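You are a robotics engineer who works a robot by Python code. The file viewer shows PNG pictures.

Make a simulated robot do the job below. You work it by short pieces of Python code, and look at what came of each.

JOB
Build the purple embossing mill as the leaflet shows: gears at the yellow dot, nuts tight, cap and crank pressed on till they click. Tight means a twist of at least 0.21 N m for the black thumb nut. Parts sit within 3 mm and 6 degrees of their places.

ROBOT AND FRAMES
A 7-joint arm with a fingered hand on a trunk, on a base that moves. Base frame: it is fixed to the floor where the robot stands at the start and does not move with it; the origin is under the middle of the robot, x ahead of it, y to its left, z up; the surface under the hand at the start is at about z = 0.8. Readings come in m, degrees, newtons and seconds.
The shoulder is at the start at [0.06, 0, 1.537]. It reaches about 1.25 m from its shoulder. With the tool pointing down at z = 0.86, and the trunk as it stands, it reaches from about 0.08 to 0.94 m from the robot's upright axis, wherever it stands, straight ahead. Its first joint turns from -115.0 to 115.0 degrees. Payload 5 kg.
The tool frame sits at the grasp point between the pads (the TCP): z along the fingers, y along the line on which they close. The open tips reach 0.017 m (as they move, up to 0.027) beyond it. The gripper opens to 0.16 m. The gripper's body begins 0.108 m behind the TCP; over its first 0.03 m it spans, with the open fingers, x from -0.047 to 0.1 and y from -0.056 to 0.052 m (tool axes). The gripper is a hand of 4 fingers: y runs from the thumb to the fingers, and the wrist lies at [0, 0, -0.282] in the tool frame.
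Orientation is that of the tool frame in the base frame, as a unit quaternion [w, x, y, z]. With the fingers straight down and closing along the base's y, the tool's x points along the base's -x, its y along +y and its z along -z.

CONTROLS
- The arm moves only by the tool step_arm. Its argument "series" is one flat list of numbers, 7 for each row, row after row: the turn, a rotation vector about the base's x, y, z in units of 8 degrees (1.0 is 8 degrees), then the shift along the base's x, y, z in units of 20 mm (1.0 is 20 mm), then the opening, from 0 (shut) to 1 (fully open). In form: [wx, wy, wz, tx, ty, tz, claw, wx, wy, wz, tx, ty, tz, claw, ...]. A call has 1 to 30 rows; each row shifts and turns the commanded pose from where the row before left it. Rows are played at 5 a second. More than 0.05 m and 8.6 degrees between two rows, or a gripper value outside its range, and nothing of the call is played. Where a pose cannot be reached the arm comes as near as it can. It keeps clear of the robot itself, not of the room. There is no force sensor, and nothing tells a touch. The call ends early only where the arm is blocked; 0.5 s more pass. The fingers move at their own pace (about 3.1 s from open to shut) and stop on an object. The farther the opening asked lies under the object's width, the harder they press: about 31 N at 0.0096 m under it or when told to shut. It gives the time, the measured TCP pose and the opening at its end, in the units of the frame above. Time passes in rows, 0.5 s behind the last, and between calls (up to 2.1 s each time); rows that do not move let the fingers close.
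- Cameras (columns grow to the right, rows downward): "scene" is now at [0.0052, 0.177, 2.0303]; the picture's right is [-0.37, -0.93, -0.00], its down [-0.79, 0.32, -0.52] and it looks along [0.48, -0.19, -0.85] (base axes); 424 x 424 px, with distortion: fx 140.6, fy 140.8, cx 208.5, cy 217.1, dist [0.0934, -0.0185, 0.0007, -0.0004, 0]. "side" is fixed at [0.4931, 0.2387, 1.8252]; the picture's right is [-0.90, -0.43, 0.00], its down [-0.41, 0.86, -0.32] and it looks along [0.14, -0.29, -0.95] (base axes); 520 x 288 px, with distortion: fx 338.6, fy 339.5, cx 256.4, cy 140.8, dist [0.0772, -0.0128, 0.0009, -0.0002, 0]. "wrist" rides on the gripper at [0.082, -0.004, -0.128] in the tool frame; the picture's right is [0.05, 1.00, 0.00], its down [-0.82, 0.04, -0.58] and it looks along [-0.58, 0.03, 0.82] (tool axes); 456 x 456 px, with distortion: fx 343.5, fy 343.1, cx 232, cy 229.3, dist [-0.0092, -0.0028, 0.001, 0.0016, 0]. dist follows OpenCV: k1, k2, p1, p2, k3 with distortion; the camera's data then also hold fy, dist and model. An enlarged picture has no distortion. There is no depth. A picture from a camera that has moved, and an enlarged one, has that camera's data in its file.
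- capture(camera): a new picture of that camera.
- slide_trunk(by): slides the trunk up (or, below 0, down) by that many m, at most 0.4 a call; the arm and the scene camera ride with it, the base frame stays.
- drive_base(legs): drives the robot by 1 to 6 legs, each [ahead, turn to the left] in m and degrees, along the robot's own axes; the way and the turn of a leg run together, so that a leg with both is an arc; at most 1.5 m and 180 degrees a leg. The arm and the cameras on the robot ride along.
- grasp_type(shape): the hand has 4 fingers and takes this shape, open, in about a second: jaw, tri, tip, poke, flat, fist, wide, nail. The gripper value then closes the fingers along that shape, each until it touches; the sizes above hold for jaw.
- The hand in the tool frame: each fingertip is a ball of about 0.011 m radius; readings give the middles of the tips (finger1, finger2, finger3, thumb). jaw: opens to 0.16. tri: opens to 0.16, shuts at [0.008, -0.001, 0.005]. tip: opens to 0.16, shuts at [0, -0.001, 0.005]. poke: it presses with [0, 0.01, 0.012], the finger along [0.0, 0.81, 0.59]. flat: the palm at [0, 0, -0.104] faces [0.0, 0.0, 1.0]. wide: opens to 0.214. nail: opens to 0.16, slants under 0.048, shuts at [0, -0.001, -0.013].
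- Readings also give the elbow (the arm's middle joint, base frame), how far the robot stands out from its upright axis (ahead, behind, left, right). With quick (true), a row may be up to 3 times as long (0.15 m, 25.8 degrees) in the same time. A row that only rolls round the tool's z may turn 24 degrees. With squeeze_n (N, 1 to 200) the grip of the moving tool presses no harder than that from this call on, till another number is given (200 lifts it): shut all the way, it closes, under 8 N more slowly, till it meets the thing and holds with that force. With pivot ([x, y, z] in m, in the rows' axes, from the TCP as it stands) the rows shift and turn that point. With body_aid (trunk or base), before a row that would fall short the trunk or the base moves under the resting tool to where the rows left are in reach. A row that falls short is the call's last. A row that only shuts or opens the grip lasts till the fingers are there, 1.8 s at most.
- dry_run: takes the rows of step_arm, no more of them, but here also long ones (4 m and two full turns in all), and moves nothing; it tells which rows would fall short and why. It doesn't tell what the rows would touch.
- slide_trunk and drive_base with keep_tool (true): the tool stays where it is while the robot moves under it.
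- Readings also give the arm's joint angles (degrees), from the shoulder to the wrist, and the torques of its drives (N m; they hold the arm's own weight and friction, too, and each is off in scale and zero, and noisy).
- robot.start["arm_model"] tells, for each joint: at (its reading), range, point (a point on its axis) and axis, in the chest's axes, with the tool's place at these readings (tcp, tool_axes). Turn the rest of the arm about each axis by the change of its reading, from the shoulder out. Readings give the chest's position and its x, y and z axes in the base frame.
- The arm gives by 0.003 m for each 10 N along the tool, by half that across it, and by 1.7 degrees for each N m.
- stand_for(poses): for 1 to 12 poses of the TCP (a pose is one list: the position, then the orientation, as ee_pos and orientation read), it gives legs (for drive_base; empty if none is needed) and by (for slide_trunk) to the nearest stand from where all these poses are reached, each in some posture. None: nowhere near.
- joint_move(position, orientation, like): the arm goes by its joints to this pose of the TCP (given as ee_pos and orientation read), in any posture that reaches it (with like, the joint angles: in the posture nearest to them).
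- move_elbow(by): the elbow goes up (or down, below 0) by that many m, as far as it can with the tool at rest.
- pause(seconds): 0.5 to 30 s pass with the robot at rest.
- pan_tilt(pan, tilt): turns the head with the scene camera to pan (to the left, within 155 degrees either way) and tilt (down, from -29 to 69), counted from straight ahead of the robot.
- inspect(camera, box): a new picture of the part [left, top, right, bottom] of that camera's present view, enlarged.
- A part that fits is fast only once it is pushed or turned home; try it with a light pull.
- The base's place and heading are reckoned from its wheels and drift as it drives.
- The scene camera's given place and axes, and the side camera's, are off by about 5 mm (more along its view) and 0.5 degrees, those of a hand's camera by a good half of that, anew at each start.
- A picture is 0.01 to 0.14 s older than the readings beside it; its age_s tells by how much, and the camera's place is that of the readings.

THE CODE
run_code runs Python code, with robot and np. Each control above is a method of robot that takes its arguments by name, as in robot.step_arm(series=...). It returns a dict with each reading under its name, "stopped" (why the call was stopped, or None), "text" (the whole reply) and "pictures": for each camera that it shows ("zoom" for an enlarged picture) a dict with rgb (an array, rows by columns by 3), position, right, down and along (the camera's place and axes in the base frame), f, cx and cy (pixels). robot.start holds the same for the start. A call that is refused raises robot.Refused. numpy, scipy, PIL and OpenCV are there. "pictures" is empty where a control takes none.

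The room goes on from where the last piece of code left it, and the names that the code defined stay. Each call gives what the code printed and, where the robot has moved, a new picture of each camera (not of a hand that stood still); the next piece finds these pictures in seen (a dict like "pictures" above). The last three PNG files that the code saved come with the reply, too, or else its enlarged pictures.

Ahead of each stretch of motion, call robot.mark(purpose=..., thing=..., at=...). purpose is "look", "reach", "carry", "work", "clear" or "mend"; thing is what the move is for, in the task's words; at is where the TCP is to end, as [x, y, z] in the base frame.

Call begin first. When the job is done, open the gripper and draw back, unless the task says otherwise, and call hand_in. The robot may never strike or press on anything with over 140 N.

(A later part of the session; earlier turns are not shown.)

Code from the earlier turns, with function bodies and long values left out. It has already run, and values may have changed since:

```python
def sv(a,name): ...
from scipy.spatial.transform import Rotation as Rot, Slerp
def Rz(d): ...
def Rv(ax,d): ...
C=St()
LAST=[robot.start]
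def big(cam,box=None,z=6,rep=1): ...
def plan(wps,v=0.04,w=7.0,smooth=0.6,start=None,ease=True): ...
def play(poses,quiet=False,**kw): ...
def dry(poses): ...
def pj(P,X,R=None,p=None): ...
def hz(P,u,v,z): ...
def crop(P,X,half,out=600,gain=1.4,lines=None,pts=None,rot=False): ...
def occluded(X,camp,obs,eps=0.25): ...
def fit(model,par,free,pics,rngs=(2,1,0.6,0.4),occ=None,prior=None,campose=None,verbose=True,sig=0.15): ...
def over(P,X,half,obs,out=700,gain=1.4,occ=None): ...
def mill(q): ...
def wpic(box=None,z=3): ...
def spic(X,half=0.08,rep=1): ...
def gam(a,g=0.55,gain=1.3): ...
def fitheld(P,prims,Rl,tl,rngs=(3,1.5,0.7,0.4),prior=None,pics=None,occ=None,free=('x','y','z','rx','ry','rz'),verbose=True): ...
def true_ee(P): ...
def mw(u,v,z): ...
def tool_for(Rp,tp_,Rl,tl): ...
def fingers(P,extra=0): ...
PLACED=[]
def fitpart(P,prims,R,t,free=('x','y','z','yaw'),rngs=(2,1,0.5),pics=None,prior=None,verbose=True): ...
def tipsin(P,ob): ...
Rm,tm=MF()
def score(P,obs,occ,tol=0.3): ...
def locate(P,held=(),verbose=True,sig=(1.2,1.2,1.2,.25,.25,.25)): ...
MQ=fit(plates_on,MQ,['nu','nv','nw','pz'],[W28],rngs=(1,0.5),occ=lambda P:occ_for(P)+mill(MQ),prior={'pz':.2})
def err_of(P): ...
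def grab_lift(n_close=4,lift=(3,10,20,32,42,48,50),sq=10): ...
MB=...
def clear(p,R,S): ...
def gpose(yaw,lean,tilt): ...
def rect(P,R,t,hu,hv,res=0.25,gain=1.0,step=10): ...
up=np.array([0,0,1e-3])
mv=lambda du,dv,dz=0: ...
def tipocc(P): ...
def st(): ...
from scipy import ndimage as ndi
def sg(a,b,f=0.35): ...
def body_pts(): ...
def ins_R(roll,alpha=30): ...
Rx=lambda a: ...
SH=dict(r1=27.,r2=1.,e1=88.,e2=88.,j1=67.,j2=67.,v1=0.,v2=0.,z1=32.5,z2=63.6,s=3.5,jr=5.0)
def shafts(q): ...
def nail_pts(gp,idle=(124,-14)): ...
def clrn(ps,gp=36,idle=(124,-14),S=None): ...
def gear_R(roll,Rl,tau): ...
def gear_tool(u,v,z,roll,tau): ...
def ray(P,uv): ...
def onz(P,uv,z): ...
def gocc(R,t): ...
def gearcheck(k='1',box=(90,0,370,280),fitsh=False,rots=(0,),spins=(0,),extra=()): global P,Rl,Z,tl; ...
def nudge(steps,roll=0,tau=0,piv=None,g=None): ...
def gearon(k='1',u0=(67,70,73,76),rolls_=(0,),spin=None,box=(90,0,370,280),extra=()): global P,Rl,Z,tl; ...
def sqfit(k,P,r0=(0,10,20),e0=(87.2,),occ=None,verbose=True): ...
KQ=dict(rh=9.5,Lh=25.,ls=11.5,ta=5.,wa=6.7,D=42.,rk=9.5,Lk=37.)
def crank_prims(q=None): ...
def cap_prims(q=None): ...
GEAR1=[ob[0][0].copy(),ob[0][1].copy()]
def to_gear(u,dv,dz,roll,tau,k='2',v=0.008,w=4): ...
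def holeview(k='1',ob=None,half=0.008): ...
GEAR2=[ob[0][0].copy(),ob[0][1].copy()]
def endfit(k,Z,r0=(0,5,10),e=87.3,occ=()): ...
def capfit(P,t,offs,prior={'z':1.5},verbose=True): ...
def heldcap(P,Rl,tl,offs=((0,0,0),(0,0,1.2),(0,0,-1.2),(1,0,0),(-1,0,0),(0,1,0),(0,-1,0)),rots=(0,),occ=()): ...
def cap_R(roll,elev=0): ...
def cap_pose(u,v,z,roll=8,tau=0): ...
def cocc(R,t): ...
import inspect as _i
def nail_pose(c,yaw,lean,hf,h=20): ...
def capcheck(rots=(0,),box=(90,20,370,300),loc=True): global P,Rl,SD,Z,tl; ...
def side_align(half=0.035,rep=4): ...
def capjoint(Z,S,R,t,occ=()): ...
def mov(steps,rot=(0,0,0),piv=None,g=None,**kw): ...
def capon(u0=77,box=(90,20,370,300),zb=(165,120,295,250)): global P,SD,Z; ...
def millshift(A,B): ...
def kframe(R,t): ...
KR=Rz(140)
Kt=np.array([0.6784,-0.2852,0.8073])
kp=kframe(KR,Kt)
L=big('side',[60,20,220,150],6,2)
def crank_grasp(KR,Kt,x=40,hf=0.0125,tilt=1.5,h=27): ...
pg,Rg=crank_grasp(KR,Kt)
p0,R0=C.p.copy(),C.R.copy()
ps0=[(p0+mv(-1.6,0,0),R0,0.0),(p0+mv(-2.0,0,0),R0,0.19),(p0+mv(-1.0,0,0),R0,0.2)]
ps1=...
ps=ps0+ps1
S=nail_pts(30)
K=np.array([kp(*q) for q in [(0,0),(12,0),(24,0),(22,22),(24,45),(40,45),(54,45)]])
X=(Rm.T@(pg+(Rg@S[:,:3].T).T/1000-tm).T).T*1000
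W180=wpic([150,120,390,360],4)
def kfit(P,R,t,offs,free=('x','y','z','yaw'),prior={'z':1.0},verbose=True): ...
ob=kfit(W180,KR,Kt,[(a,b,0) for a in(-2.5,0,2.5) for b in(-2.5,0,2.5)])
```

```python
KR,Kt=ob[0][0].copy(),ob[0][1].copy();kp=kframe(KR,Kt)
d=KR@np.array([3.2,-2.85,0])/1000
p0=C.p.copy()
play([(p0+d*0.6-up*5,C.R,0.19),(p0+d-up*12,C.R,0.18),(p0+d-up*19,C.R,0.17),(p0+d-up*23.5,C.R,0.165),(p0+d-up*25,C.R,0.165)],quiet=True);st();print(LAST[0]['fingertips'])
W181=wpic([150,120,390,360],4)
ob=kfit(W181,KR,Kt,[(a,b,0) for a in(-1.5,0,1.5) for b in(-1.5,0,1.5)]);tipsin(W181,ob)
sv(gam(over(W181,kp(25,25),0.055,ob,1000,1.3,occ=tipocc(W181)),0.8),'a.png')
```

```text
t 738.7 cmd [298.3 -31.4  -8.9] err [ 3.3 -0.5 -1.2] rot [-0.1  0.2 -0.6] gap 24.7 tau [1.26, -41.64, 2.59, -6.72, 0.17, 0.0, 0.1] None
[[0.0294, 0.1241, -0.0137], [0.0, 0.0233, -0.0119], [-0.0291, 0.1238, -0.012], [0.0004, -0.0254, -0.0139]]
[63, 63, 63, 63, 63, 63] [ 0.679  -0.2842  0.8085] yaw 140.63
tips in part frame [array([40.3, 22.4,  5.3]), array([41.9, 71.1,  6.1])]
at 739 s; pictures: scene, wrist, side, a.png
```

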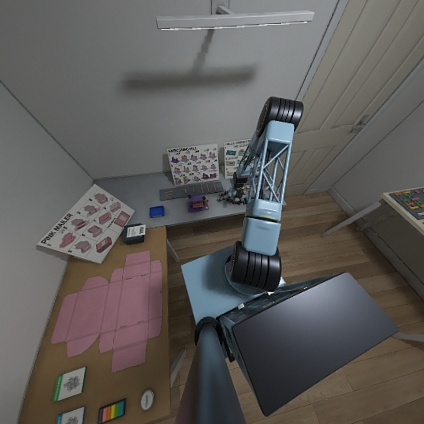

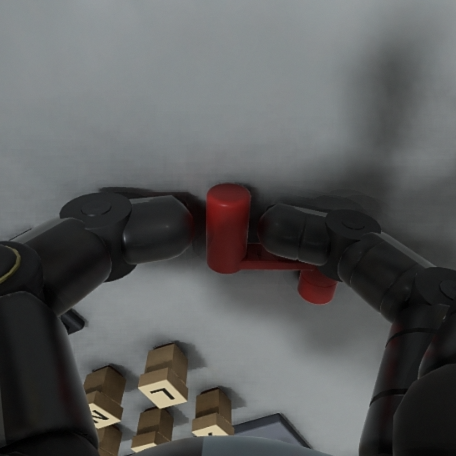

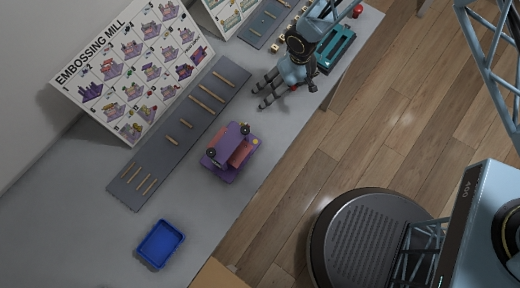

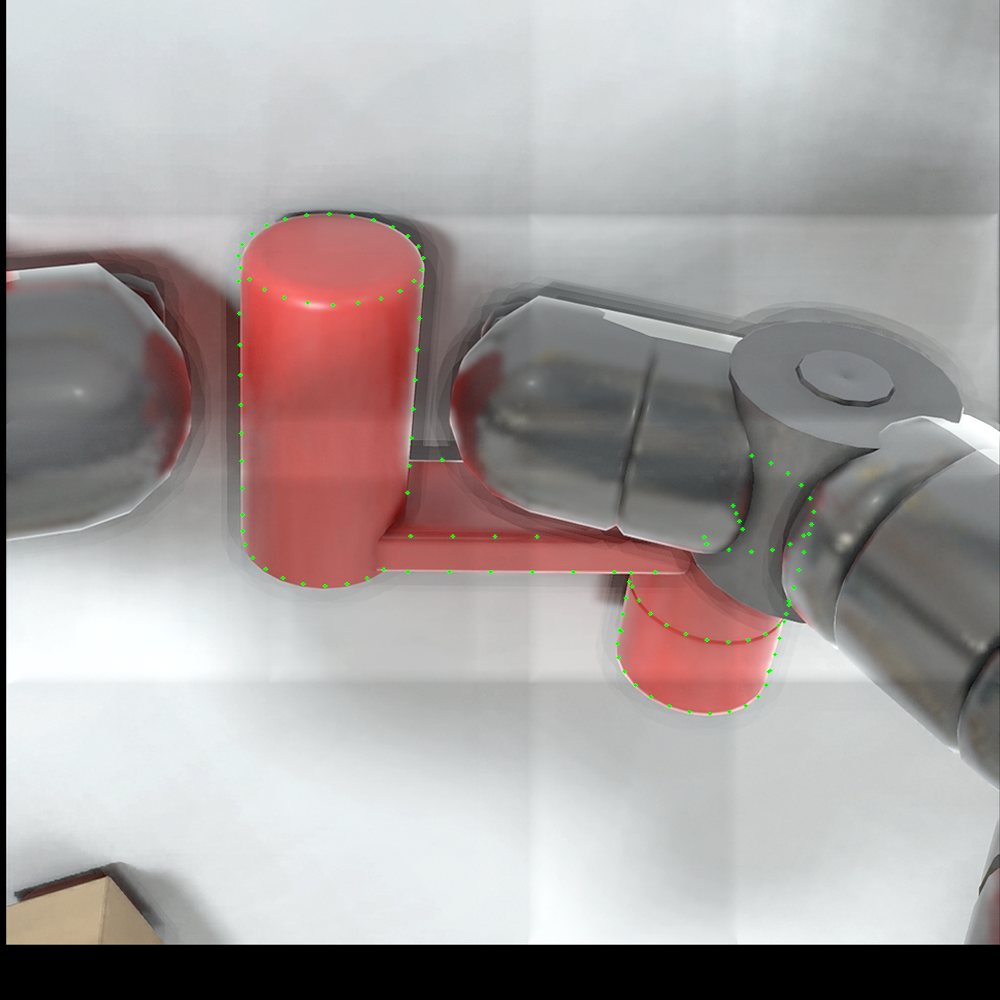

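```python
KR,Kt=ob[0][0].copy(),ob[0][1].copy();kp=kframe(KR,Kt)
d=KR@np.array([-0.3,-0.7,0])/1000
p0=C.p.copy()
play([(p0+d-up*1.8,C.R,0.165),(p0+d-up*3.4,C.R,0.165)],quiet=True);st();print(LAST[0]['fingertips'])
W182=wpic([150,120,390,360],4)
ob=kfit(W182,KR,Kt,[(a,b,0) for a in(-1,1) for b in(-1,1)]);tipsin(W182,ob)
```

```text
t 739.5 cmd [297.9 -30.8 -12.3] err [ 2.8  0.2 -0.7] rot [-0.   0.3 -0.7] gap 24.7 tau [0.04, -38.69, 2.33, -7.47, 0.14, -0.28, 0.22] None
[[0.0297, 0.1232, -0.013], [0.0, 0.0233, -0.0119], [-0.03, 0.1235, -0.0149], [0.0004, -0.0254, -0.0139]]
[67, 67, 67, 67] [ 0.6784 -0.2832  0.8075] yaw 140.73
tips in part frame [array([39.6, 21.4,  3.3]), array([41.2, 70.1,  4.2])]
at 740 s; pictures: scene, wrist, side, 4395_zoom.png, 4396_zoom.png, 4397_zoom.png
```

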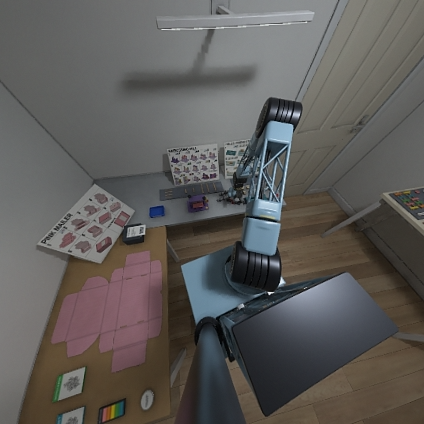

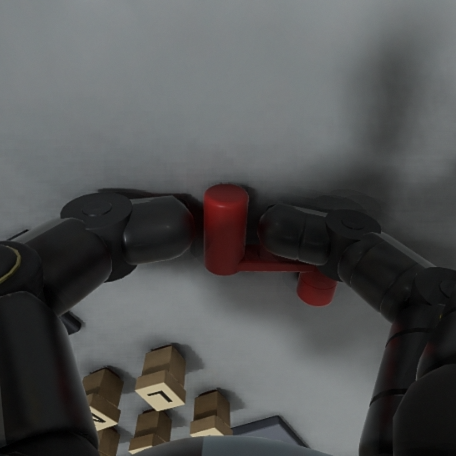

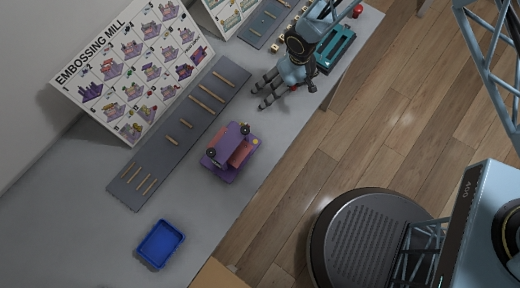

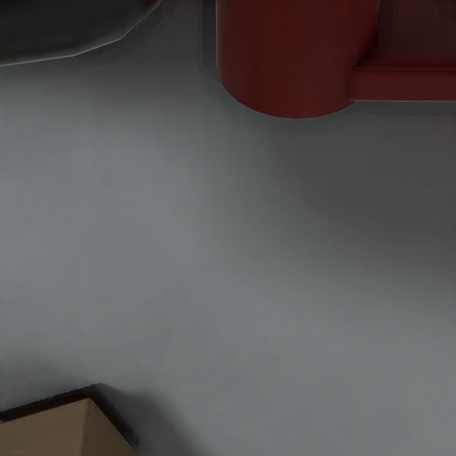

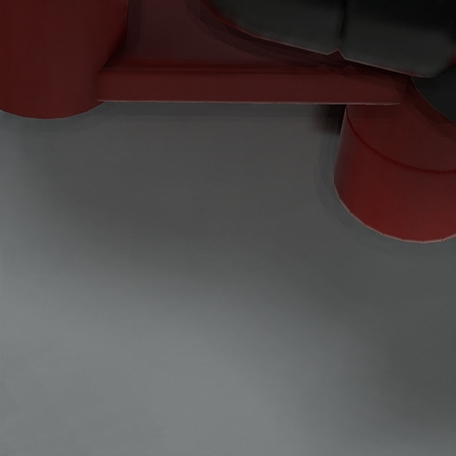

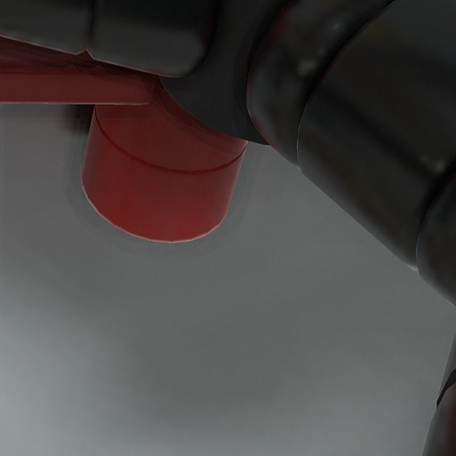

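```python
KR,Kt=ob[0][0].copy(),ob[0][1].copy();eR0,ee0=true_ee(W182)
Rl=eR0.T@KR;tl=eR0.T@(Kt-ee0)*1000;print(np.round(Rl,3),np.round(tl,2))
robot.mark(purpose='carry',thing='red crank',at=[float(x) for x in mw(116,44,66)])
grab_lift(n_close=3,lift=(2,7,14,21,25),sq=8);print(LAST[0]['fingertips'])
def kocc(P):
    eR,ee=true_ee(P);t=np.array(P.rd['fingertips'])*1000;f=t[1];h=t[3]
    S=[('ssph',f,11.8),('ssph',h,13.8)]+[('ssph',f+np.array([0,21,-13])*s,12+2.5*s) for s in(0.25,0.5,0.75,1)]+[('ssph',h+np.array([0,-21,-13])*s,14+2.5*s) for s in(0.25,0.5,0.75,1)]+[('ssph',f+[0,21,-13]+np.array([0,15,-33])*s,14) for s in(0.25,0.5,0.75,1)]
    return [(eR,ee,S)]
def heldk(P,Rl,tl,starts=((0,0,0),(0,0,4),(0,0,-4),(0,3,0),(0,-3,0),(1.5,0,0),(3,0,0)),verbose=True):
    """starts: (sink along the tool, pitch, roll about the handle)"""
    best=[];oc=kocc(P);hp=np.array([40,KQ['D'],0.])
    for dz,pit,rol in starts:
        R0=Rl@Rot.from_rotvec([rol,pit,0],degrees=True).as_matrix();t0=tl+Rl@hp-R0@hp+[0,0,dz]
        R_,t_,o=fitheld(P,crank_prims(),R0,t0,rngs=(2,1,0.6,0.4,0.3),prior={'z':3,'rx':6,'ry':6,'rz':6},verbose=False,occ=oc);best.append((score(P,o,oc),R_,t_,o))
    best.sort(key=lambda a:-a[0]);_,R_,t_,o=best[0]
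    e=Rot.from_matrix(np.diag([1,-1,-1.])@R_).as_rotvec(degrees=True)
    if verbose:print([round(b[0]) for b in best[:7]],'mouth in tool',np.round(t_,2),'handle',np.round(t_+R_@hp,2),'roll/pitch/yaw in hand',np.round(e,2))
    return R_,t_,o
Z=wpic([190,165,360,325],5)
Rl,tl,ob=heldk(Z,Rl,tl);tipsin(Z,ob)
sv(gam(over(Z,ob[0][1]+ob[0][0]@[0.025,0.025,0],0.048,ob,1000,1.3,occ=kocc(Z)),0.8),'a.png')
```

```text
[[ 1.    -0.024  0.001]
 [-0.024 -0.999  0.023]
 [ 0.001 -0.023 -1.   ]] [-39.05  45.53  -8.13]
t 742.1 stop None pos [0.6201, -0.2903, 0.8227] err mm [ 0.5 -1.8 -2. ] rot err [-0.12  0.11 -0.71] grip 0.0128
 tips [[0.0304, 0.103, 0.0018], [0.0001, 0.0157, -0.0121], [-0.0302, 0.0978, 0.004], [-0.0003, -0.0196, -0.015]] 
 q [34.7, 56.9, 8.3, 104.6, -17.0, 19.4, -63.4] tau [0.96, -40.8, 2.23, -7.39, 0.01, -0.07, 0.16] chest z 1.2863
[[0.0304, 0.103, 0.0018], [0.0001, 0.0157, -0.0121], [-0.0302, 0.0978, 0.004], [-0.0003, -0.0196, -0.015]]
[47, 47, 47, 47, 47, 47, 46] mouth in tool [-38.65  44.36  -8.32] handle [  0.39  -1.3  -11.06] roll/pitch/yaw in hand [ 2.09 -1.58  1.17]
tips in part frame [array([39.4, 28. ,  1.7]), array([39.8, 63.3,  3.3])]
at 742 s; pictures: scene, wrist, side, a.png
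```

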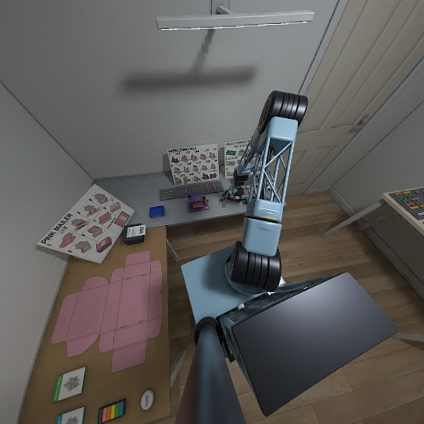

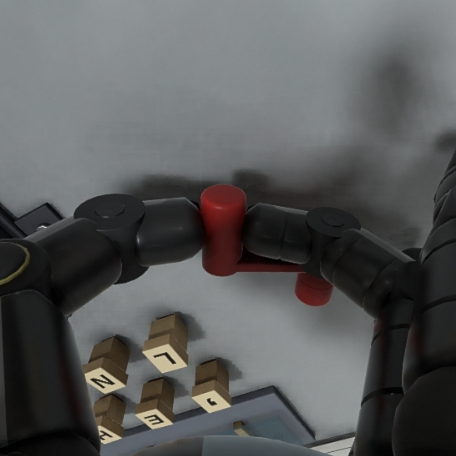

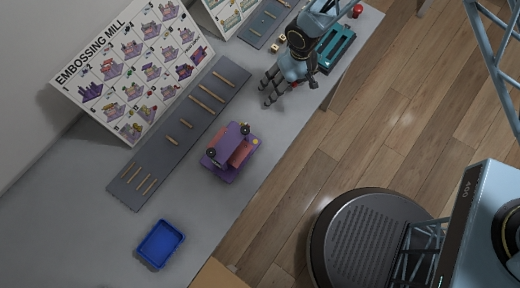

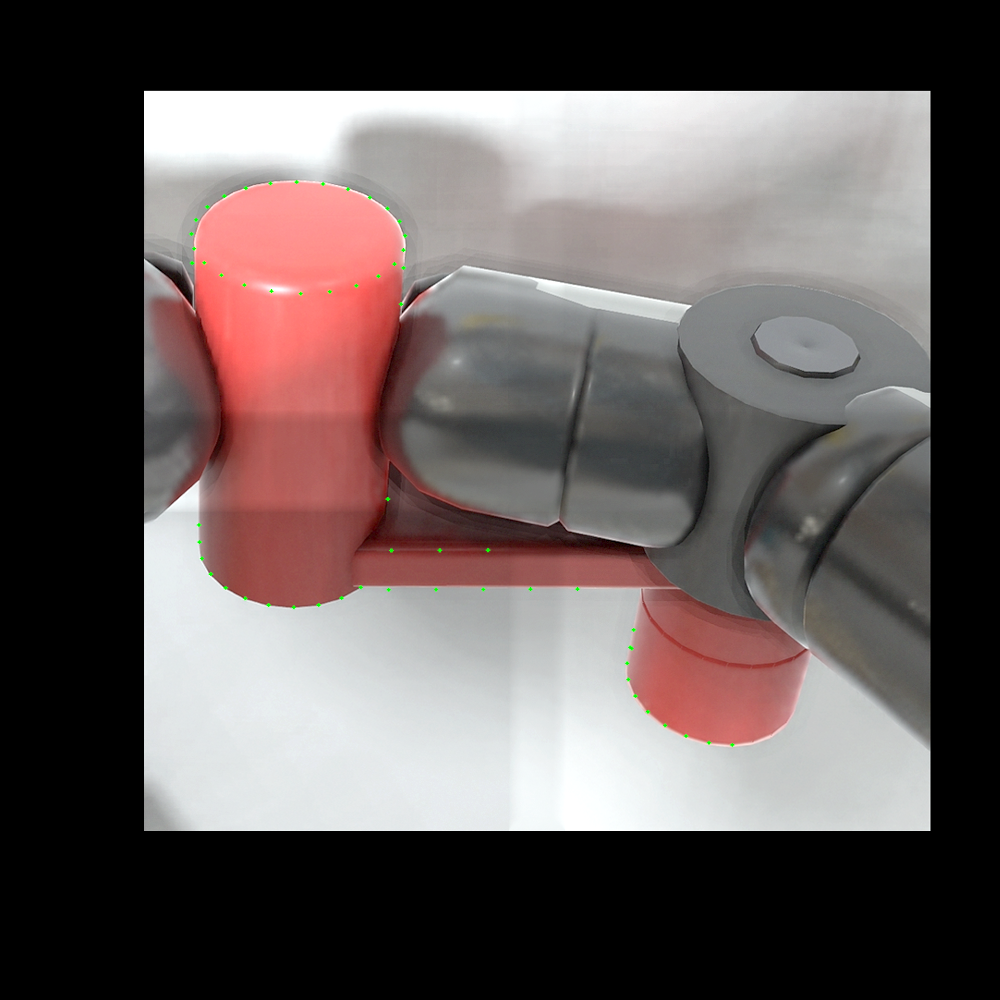

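```python
def crank_pose(u,v=SH['v2'],z=SH['z2'],roll=9):
    return tool_for(Rm@Rx(roll),mw(u,v,z),Rl,tl)
pE,RE=crank_pose(99-1.5,SH['v2'],SH['z2']+1.6,9);print(np.round(Rm.T@RE,3),np.round(Rm.T@(pE-tm)*1000,1))
ps=plan([(mw(280,-18,36),gpose(-28,0,1.5),0),(mw(240,10,52),gpose(12,0,0),0),(mw(195,38,62),gpose(58,0,-4),0),(pE+mv(16,0,1),RE,0),(pE,RE,0,0.008)],v=0.028,w=7.5)
def kpts(Rl,tl):
    return np.array([(*(tl+Rl@np.array(q,float)),9) for q in [(0,0,0),(8,0,0),(16,0,0),(22,15,0),(22,30,0),(28,45,0),(46,45,0)]])
S=nail_pts(13,(97,4));clrn(ps,S=S);clrn(ps,13,(106,-2));dry(ps)
Kp=kpts(Rl,tl);print('crank',[round(clear(p,R,np.vstack([Kp]*8))[0]) for p,R,g in ps])
print('home');clrn([(*crank_pose(u),0) for u in(87,76)],S=S)
print('crank down');ph,Rh_=crank_pose(76);arc=[]
for a in np.linspace(9,-90,8):
    c0=mw(116,SH['v2']+44.9*np.cos(np.radians(9)),63+44.9*np.sin(np.radians(9)));c=mw(116,SH['v2']+44.9*np.cos(np.radians(a)),63+44.9*np.sin(np.radians(a)))
    Q=Rv(Rm[:,0],-9*(9-a)/99);arc.append((c+Q@(ph-c0),Q@Rh_,0))
clrn(arc,S=S)
```

```text
[[ 0.999 -0.02  -0.028]
 [-0.016 -0.993  0.121]
 [-0.03  -0.12  -0.992]] [136.8  44.6  60.5]
mill [88, 77, 70, 67, 58, 47, 39, 33, 29, 28, 29, 32, 36, 39, 40, 40, 36, 29, 26, 25]
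table [21, 32, 38, 41, 43, 46, 48, 49, 50, 50, 51, 51, 52, 51, 50, 48, 46, 46, 45, 45]
mill [80, 69, 61, 58, 49, 39, 32, 27, 24, 25, 29, 35, 40, 45, 44, 42, 38, 31, 28, 27]
table [27, 38, 44, 47, 49, 52, 54, 55, 56, 56, 57, 57, 57, 57, 55, 52, 51, 50, 50, 50]
20 rows: every row is in reach
crank [162, 148, 136, 124, 114, 104, 93, 84, 75, 67, 60, 54, 48, 41, 31, 21, 13, 5, 1, 0]
home
mill [15, 6]
table [44, 44]
crank down
mill [6, 5, 3, 2, 2, 4, 5, 9]
table [44, 35, 26, 18, 12, 8, 6, 7]
at 742 s; pictures: scene, wrist, side
```

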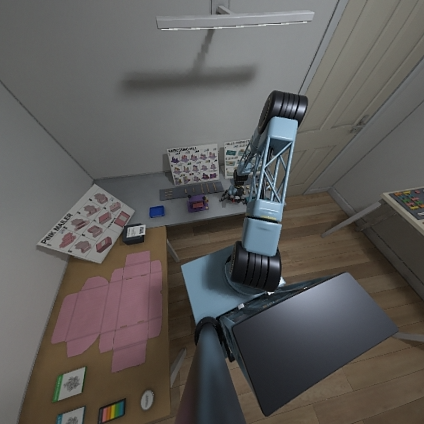

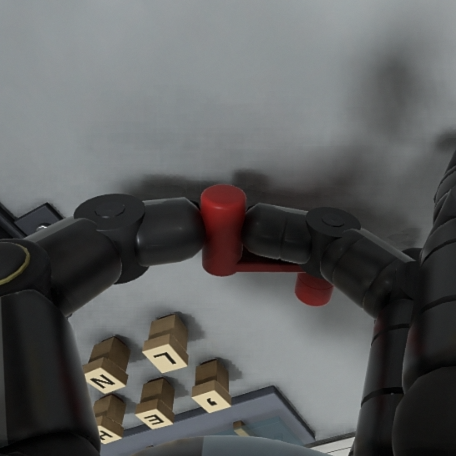

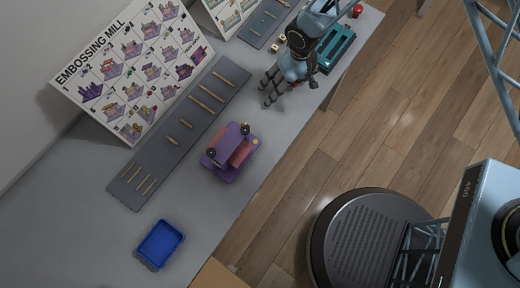

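```python
play(ps,quiet=True);st();print(LAST[0]['fingertips'],LAST[0]['joint angles'])
Z=wpic([190,165,360,345],5)
Rl,tl,ob=heldk(Z,Rl,tl);tipsin(Z,ob)
P=wpic([150,200,450,450],3)
SD=spic(mw(100,15,63),0.05,3)
sv(np.hstack([gam(over(P,mw(85,0,63),0.05,ob+shafts(SH)[1:],750,1.3,occ=kocc(Z)),0.8),gam(crop(SD,mw(100,15,63),0.045,750,1.2),0.85)]),'a.png')
```

```text
t 746.4 cmd [136.8  44.6  60.5] err [ 1.9 -0.9 -1. ] rot [-0.1  0.  -0.7] gap 11.3 tau [-0.52, -40.09, 8.17, -7.72, -0.02, -0.19, 0.25] None
[[0.0304, 0.103, 0.0018], [0.0001, 0.0157, -0.0121], [-0.0297, 0.094, 0.0049], [-0.0003, -0.0196, -0.015]] [35.4, 57.0, 29.0, 104.5, -56.5, 25.9, -136.2]
[47, 47, 46, 46, 46, 46, 44] mouth in tool [-39.15  44.24  -7.9 ] handle [  0.14  -1.19 -10.72] roll/pitch/yaw in hand [ 2.37 -1.37  0.85]
tips in part frame [array([39.7, 28.1,  2.1]), array([39.9, 63.5,  3.5])]
at 746 s; pictures: scene, wrist, side, a.png
```

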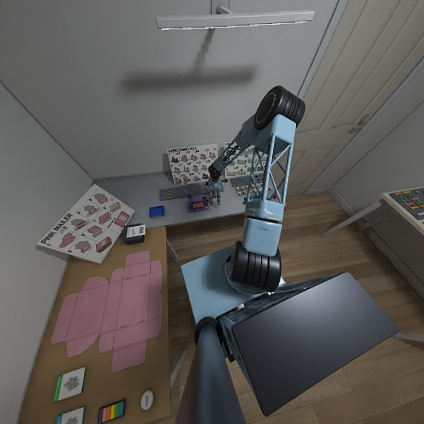

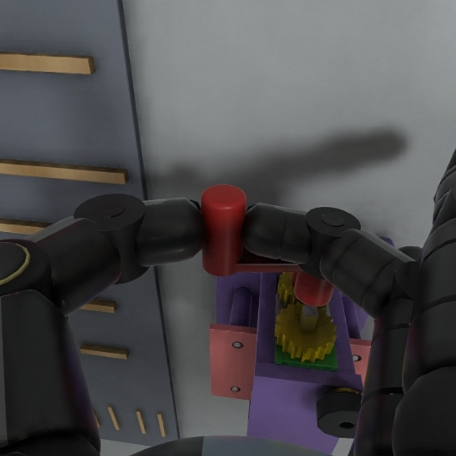

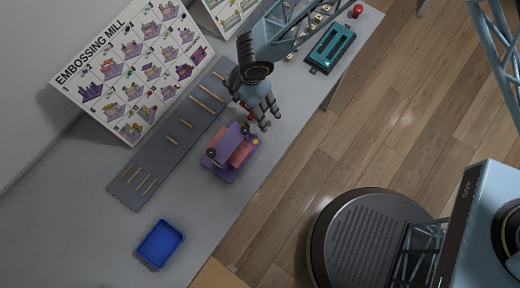

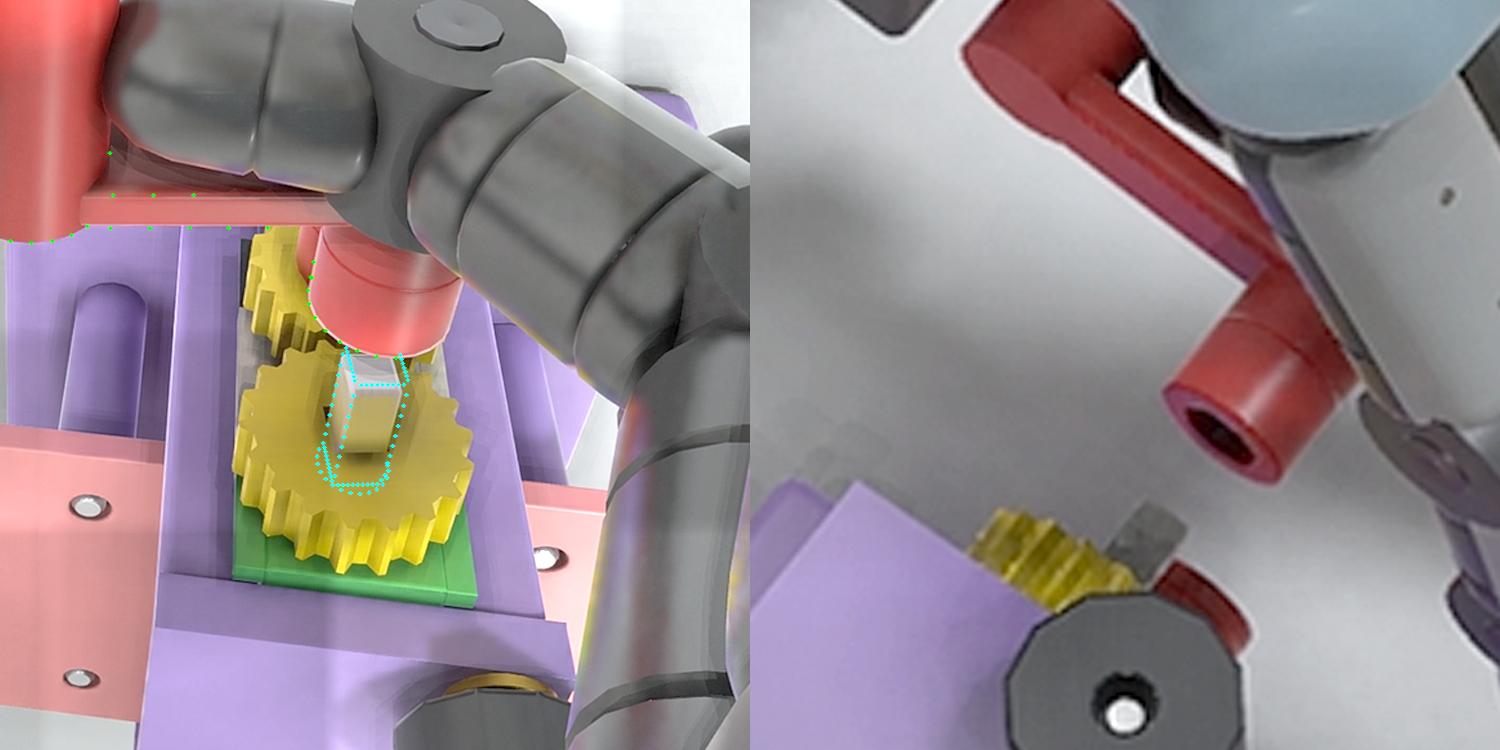

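```python
def ksolid(R,t):
    return [(R,t,[('scyl',(12.35,0,0),0,9.4,12.8),('sbox',(22.2,22.5,0),(2.9,22.5,7.1)),('scyl',(37.1,44.9,0),0,9.4,17.8)])]
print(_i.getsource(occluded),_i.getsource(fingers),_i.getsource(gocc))
S6=spic(mw(95,0,63),0.022,8);R_,t_=ob[0][:2]
sv(np.hstack([gam(crop(S6,t_,0.016,700,1.6),0.7),gam(rect(S6,R_@np.array([[0,0,1],[1,0,0],[0,1,0.]]),t_,14,14,0.04,1.8,5)[:700,:700],0.7)]),'a.png')
```

```text
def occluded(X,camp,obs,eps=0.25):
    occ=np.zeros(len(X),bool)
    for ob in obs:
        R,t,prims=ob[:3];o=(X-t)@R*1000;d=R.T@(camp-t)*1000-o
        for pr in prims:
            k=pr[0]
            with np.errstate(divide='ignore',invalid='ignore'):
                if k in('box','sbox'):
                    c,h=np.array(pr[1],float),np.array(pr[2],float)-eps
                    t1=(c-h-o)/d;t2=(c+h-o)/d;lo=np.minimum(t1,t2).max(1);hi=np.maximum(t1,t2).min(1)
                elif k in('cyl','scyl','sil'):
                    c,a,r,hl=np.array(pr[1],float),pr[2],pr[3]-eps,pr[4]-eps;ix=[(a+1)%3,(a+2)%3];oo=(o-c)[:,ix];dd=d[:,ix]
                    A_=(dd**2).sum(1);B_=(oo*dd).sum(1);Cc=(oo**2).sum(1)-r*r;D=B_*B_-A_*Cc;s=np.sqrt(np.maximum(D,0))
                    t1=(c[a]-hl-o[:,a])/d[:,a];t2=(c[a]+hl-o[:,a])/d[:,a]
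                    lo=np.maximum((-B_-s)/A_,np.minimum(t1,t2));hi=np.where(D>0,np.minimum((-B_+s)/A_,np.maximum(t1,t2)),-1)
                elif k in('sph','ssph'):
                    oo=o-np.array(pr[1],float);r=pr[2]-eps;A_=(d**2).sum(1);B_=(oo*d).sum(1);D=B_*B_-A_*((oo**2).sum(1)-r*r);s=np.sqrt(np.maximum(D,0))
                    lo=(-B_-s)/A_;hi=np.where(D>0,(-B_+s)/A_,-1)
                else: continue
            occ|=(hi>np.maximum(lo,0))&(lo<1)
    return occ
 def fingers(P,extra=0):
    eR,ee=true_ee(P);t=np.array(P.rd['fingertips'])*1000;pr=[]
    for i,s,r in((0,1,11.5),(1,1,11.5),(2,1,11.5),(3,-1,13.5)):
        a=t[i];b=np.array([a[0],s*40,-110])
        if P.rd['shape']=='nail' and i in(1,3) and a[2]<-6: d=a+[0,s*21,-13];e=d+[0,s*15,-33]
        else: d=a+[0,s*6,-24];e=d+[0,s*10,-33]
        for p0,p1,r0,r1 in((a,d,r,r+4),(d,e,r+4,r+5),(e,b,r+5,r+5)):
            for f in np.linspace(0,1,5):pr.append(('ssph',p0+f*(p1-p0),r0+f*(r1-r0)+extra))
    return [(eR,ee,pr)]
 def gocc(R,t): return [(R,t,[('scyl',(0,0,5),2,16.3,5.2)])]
at 746 s; pictures: a.png
```

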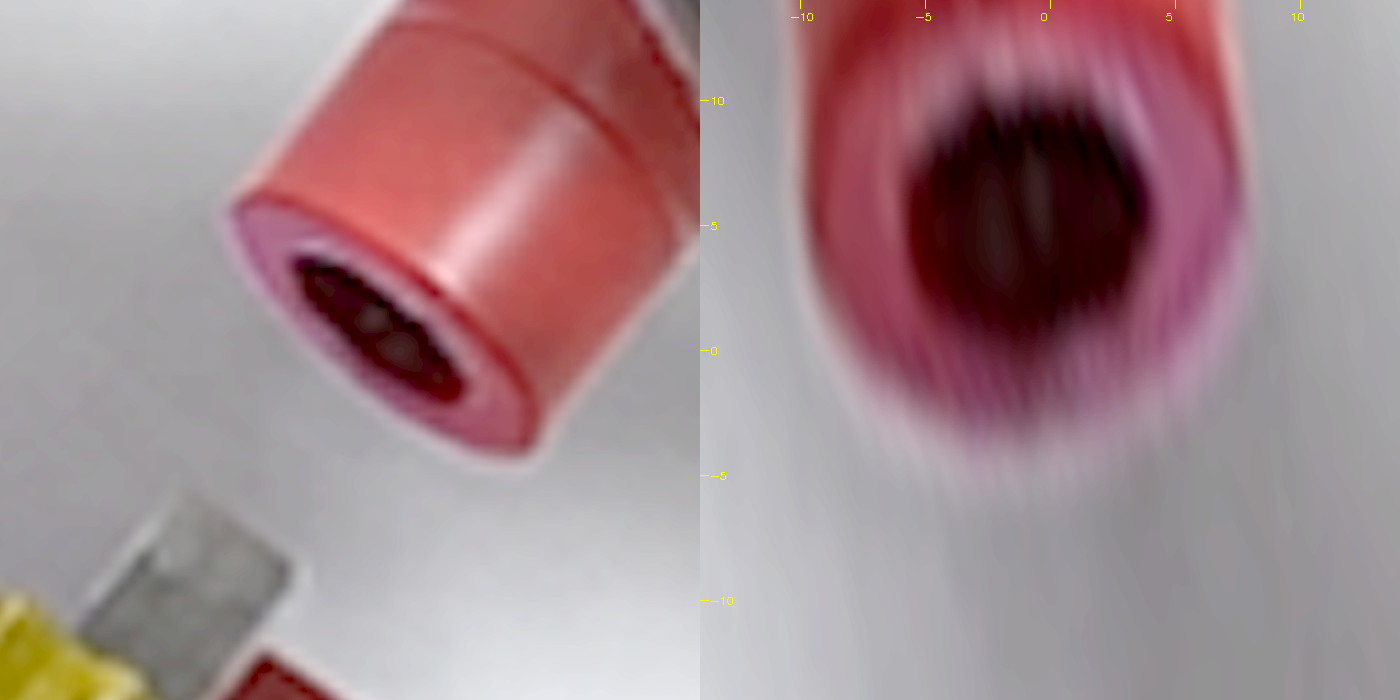

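```python
def kcheck(show=True,side=True):
    global Rl,tl,P,Z,SD,KO
    Z=wpic([190,165,360,345],5);Rl,tl,ob=heldk(Z,Rl,tl,starts=((0,0,0),(0,0,3),(0,0,-3),(0,2,0),(0,-2,0)))
    P=wpic([170,230,420,452],4);eR,ee=true_ee(P);G=gocc(*GEAR1)+gocc(*GEAR2)
    locate(P,ksolid(*ob[0][:2])+G+cocc(cap_R(0),mw(76,-0.3,32)))
    Z.p,Z.R=P.p.copy(),P.R.copy();eR,ee=true_ee(P);R,t=eR@Rl,ee+eR@tl/1000
    def rep(n,R,t):
        m=Rm.T@(t-tm)*1000;a=Rm.T@R
        print(n,'mouth u %.2f dv %.2f dz %.2f | yaw %.2f pitch(back up) %.2f roll %.1f'%(m[0],m[1]-SH['v2'],m[2]-SH['z2'],np.degrees(np.arctan2(a[1,0],a[0,0])),np.degrees(np.arcsin(a[2,0])),np.degrees(np.arctan2(a[2,1],a[1,1]))))
    rep('wrist',R,t);print('arm err',err_of(P))
    SD=spic(mw(92,10,63),0.05,4)
    if side:
        so=fingers(Z,1)+[(eR,ee,[('ssph',s[:3],s[3]+3) for s in body_pts()])]+[(Rm,tm,[('scyl',(55.15,-19.25,96),2,15,8)])]
        m=lambda q:[(R@Rot.from_rotvec([q['rx'],q['ry'],q['rz']],degrees=True).as_matrix(),mw(q['u'],q['v'],q['z']),crank_prims())]
        SD.p=SD.p-SOFF;c=Rm.T@(t-tm)*1000;q=dict(u=c[0],v=c[1],z=c[2],rx=0,ry=0,rz=0)
        q=fit(m,q,list(q),[Z,SD],rngs=(1.5,0.8,0.5,0.4),occ=lambda p:kocc(Z) if p is Z else so,prior={'rx':3,'ry':3,'rz':3})
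        R,t=m(q)[0][:2];rep('both ',R,t)
    KO=[(R,t,crank_prims())]
    if show:sv(np.hstack([gam(over(P,mw(88,0,63),0.03,KO+shafts(SH)[1:],750,1.3,occ=kocc(Z)+G),0.8),gam(over(SD,mw(96,12,63),0.04,KO+shafts(SH)[1:],750,1.2),0.85)]),'a.png')
    return KO
# tie the side camera to the mill (top plate, nut, upper shaft)
S7=spic(mw(65,0,75),0.05,6);print([ (np.round(Rm.T@(o[1]-tm)*1000,1),o[2][0][0]) for o in PLACED])
sv(gam(over(S7,mw(68,0,75),0.04,mill(MQ)+PLACED+shafts(SH)[1:],1000,1.2),0.85),'b.png')
```

```text
[(array([-0. , 38.1, 47.1]), 'box'), (array([  0.7, -38.4,  47.1]), 'box'), (array([-55.1,  -0. ,  16.3]), 'sbox'), (array([55.1, -0. , 16.3]), 'sbox'), (array([ 0.2, -0.5, 32.6]), 'cyl'), (array([-55.1,   0. ,  32.4]), 'sbox'), (array([55.4, -0.3, 32.4]), 'sbox'), (array([-0.3,  0. , 63.6]), 'cyl'), (array([-55.2,   0.2,  63.5]), 'sbox'), (array([55.2, -0.4, 63.5]), 'sbox'), (array([-0. , -0.4, 88.2]), 'box')]
at 746 s; pictures: b.png
```

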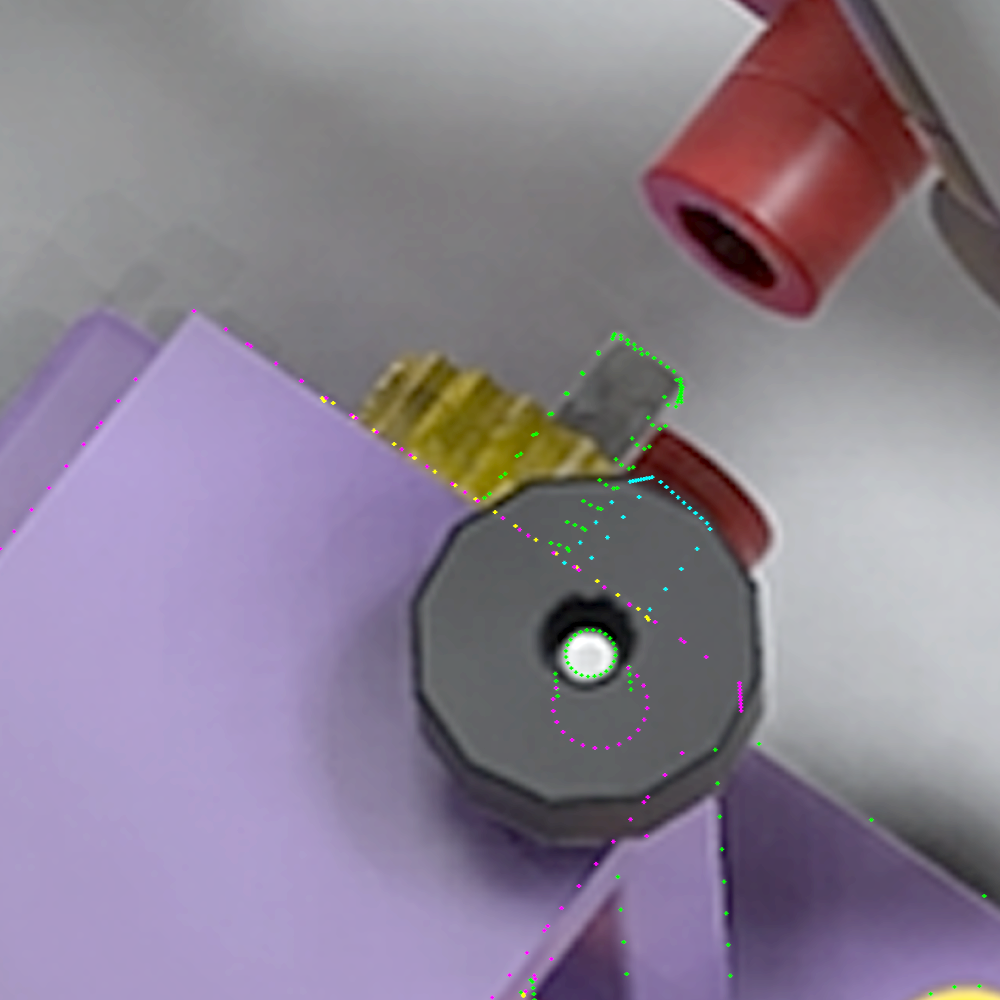

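```python
SOFF=np.zeros(3);KO=kcheck()
```

```text
[46, 46, 46, 46, 46] mouth in tool [-39.15  44.24  -7.9 ] handle [  0.14  -1.19 -10.71] roll/pitch/yaw in hand [ 2.37 -1.36  0.85]
locate scores [296, 296, 296] TCP-read [ 0.34 -3.6   0.31] rot [-0.2  -0.35 -0.22]
wrist mouth u 101.68 dv 0.82 dz 0.29 | yaw -1.14 pitch(back up) -0.23 roll 9.6
arm err [ 5.35  0.06 -0.64]
u=101.15(0.07) v=1.10(0.06) z=62.75(0.11) rx=0.26(0.24) ry=0.41(0.26) rz=-0.03(0.09)
  wrist n=55 med=0.09mm | side n=90 med=0.45mm
both  mouth u 101.15 dv 0.90 dz -0.25 | yaw -1.11 pitch(back up) -0.64 roll 9.9
at 746 s; pictures: a.png
```

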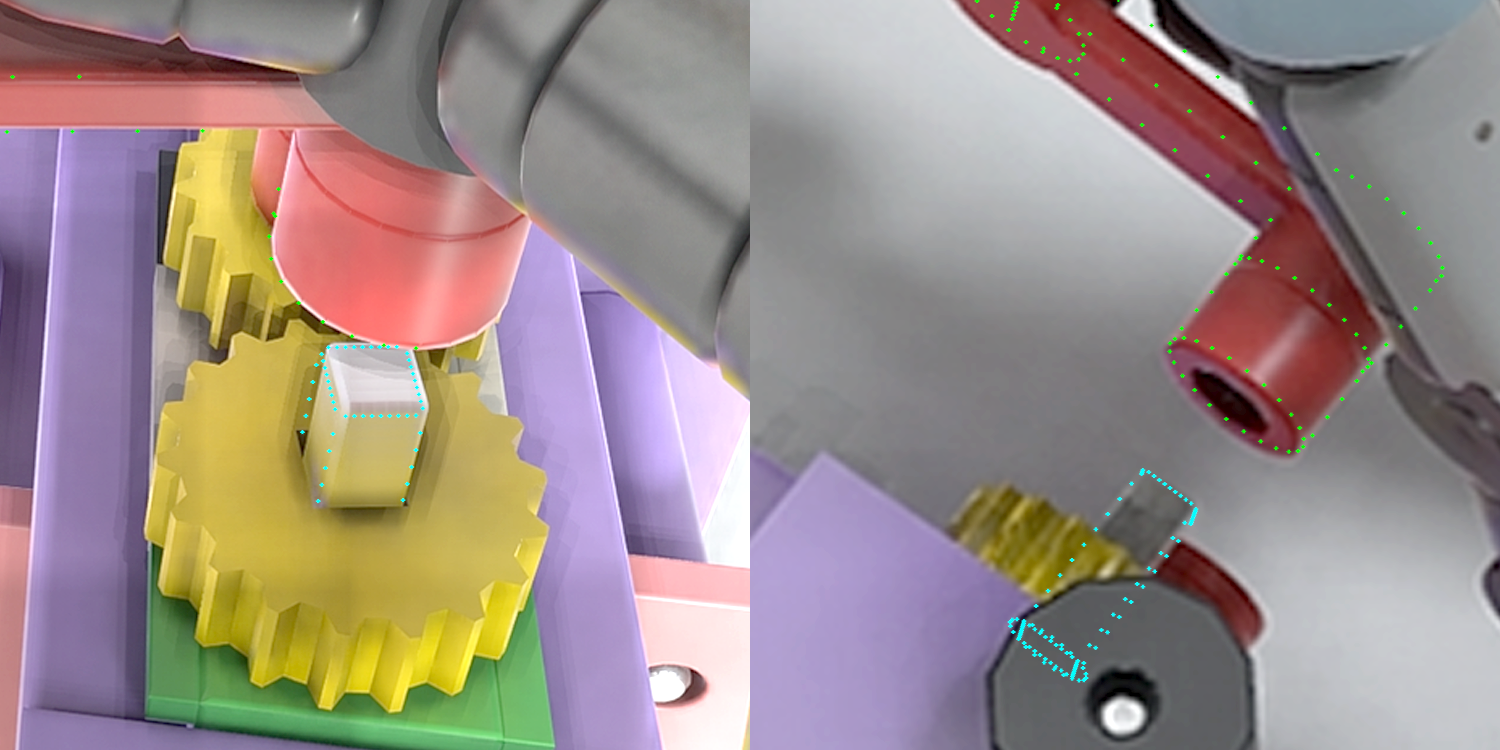

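```python
def hubfit(P,R,t,occ=()):
    pr=[('cyl',(5.75,0,0),0,9.0,5.75)]
    # only the outline towards the mouth and the groove: fit across the line of sight
    d=(t-P.p)/np.linalg.norm(t-P.p);e1=np.cross(d,Rm[:,2]);e1/=np.linalg.norm(e1);e2=np.cross(d,e1)
    m=lambda q:[(R,t+(e1*q['a']+e2*q['b'])/1000,[('cyl',(12.35,0,0),0,q['r'],12.35),('circ',(q['ls'],0,0),0,q['r'])])]
    q=fit(m,dict(a=0,b=0,r=9.0,ls=11.5),['a','b','r','ls'],[P],rngs=(0.8,0.5,0.3),occ=[(R,t,[('sbox',(24,0,0),(8.5,14,14))])]+list(occ),prior={'r':0.3,'ls':0.4})
    return m(q)
def sockray(S,R,t):
    im=S.rgb.astype(float).sum(2);c=pj(S,t)[0];yy,xx=np.mgrid[:im.shape[0],:im.shape[1]];px=S.f/np.linalg.norm(t-S.p)/1000
    near=np.hypot(xx-c[0],yy-c[1])<7*px;lo=np.percentile(im[near],5);hi=np.percentile(im[near],65);lab,n=ndi.label(near&(im<(lo+hi)/2))
    k=np.argmax(ndi.sum(near,lab,range(1,n+1)))+1;cy,cx=ndi.center_of_mass(ndi.binary_fill_holes(lab==k));return cx,cy,(lab==k).sum()/px**2
R,t=KO[0][:2]
Zh=wpic([270,255,360,345],6);Zh.p,Zh.R=P.p.copy(),P.R.copy()
H=hubfit(Zh,R,t);th=H[0][1];d=(th-P.p)/np.linalg.norm(th-P.p)
cx,cy,ar=sockray(S6,R,t);print('socket area',ar)
for s in(-1,0,1,2):
    X=th+d*s/1000;Y=hz(S6,cx,cy,X[2]);print(s,np.round(Rm.T@(X-tm)*1000,2),np.round(Rm.T@(Y-tm)*1000,2))
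q,so=endfit('2',Zh,r0=(6,9,12),occ=ksolid(R,t))
sv(gam(over(Zh,mw(94,0,63),0.018,H+so,900,1.3),0.8),'a.png')
```

```text
a=-0.27(0.06) b=-0.11(0.10) r=9.08(0.08) ls=11.50(0.40)
  wrist n=15 med=0.01mm
socket area 27.868252884395638
-1 [101.84   0.97  63.52] [99.77  0.98 63.52]
0 [101.13   0.82  62.83] [99.99  1.16 62.83]
1 [100.43   0.67  62.14] [100.21   1.34  62.14]
2 [99.72  0.51 61.45] [100.43   1.51  61.46]
shaft 2 [(56, {'r': 6.27, 'v': -0.25, 'z': 62.63, 's': 3.46}), (55, {'r': 6.27, 'v': -0.25, 'z': 62.62, 's': 3.46}), (55, {'r': 6.36, 'v': -0.25, 'z': 62.61, 's': 3.45})]
at 746 s; pictures: a.png
```

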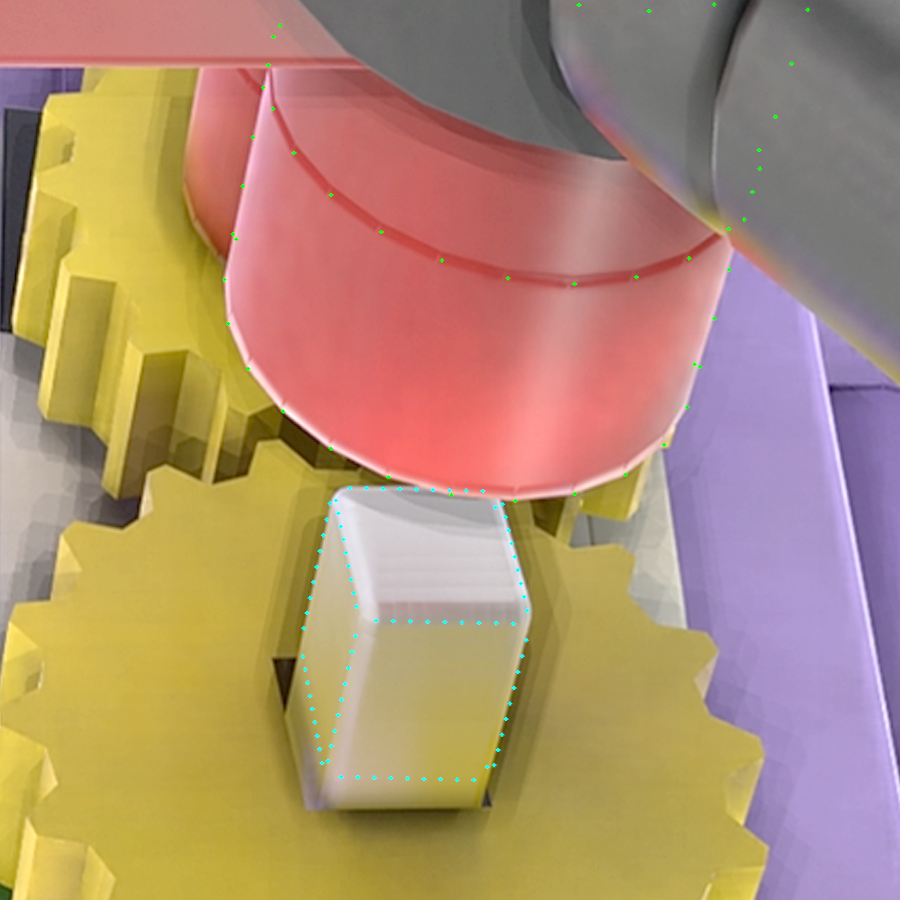

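```python
mov([(-3,-0.3,0.3),(-6.5,-0.7,0.6),(-8.8,-1.0,0.7),(-9.6,-1.0,0.7)],rot=(0,-0.4,1.1));st();print(LAST[0]['fingertips'])
KO=kcheck(show=False)
def hubcheck():
    global Zh,S6
    R,t=KO[0][:2]
    Zh=wpic([270,255,360,345],6);Zh.p,Zh.R=P.p.copy(),P.R.copy();S6=spic(mw(90,0,63),0.024,8)
    H=hubfit(Zh,R,t);th=H[0][1];d=(th-P.p)/np.linalg.norm(th-P.p);cx,cy,ar=sockray(S6,R,t);print('socket area',round(ar,1))
    for s in(-1,0,1,2):
        X=th+d*s/1000;Y=hz(S6,cx,cy,X[2]);print(s,np.round(Rm.T@(X-tm)*1000,2),np.round(Rm.T@(Y-tm)*1000,2))
    so=[(Rm@Rx(6.3),mw(0,-0.25,62.63),[('box',(87.3-5.6,0,0),(5.6,3.46,3.46))])]
    sv(np.hstack([gam(over(Zh,mw(88,0,63),0.018,H+so,750,1.3),0.8),gam(over(S6,mw(90,0,63),0.02,H+shafts(SH)[1:],750,1.4),0.75)]),'a.png');return H
H=hubcheck()
```

```text
t 747.6 cmd [126.3  44.4  61.5] err [ 2.2  0.1 -2.1] rot [ 0.4  0.1 -0.3] gap 11.3 tau [-0.42, -39.37, 8.49, -7.37, -0.02, -0.25, 0.17] None
[[0.0304, 0.103, 0.0018], [0.0001, 0.0157, -0.0121], [-0.0297, 0.094, 0.0049], [-0.0003, -0.0196, -0.015]]
[48, 48, 48, 48, 48] mouth in tool [-39.14  44.24  -7.89] handle [  0.16  -1.19 -10.75] roll/pitch/yaw in hand [ 2.36 -1.43  0.84]
locate scores [289, 289, 287] TCP-read [-0.39 -1.51 -0.01] rot [-0.06 -0.44 -0.36]
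wrist mouth u 90.60 dv -0.37 dz -0.25 | yaw 0.01 pitch(back up) -0.20 roll 9.7
arm err [ 3.78 -0.06 -2.14]
u=89.94(0.06) v=-0.24(0.05) z=62.21(0.10) rx=-0.50(0.26) ry=0.34(0.26) rz=0.27(0.08)
  wrist n=57 med=0.11mm | side n=104 med=0.38mm
both  mouth u 89.94 dv -0.44 dz -0.79 | yaw 0.34 pitch(back up) -0.49 roll 9.2
a=-0.17(0.06) b=0.00(0.11) r=9.08(0.09) ls=11.50(0.40)
  wrist n=14 med=0.01mm
socket area 48.0
-1 [90.69 -0.24 62.9 ] [90.64 -1.54 62.9 ]
0 [89.98 -0.4  62.21] [90.86 -1.37 62.21]
1 [89.28 -0.57 61.52] [91.07 -1.19 61.52]
2 [88.57 -0.74 60.83] [91.28 -1.02 60.83]
at 748 s; pictures: scene, wrist, side, a.png
```

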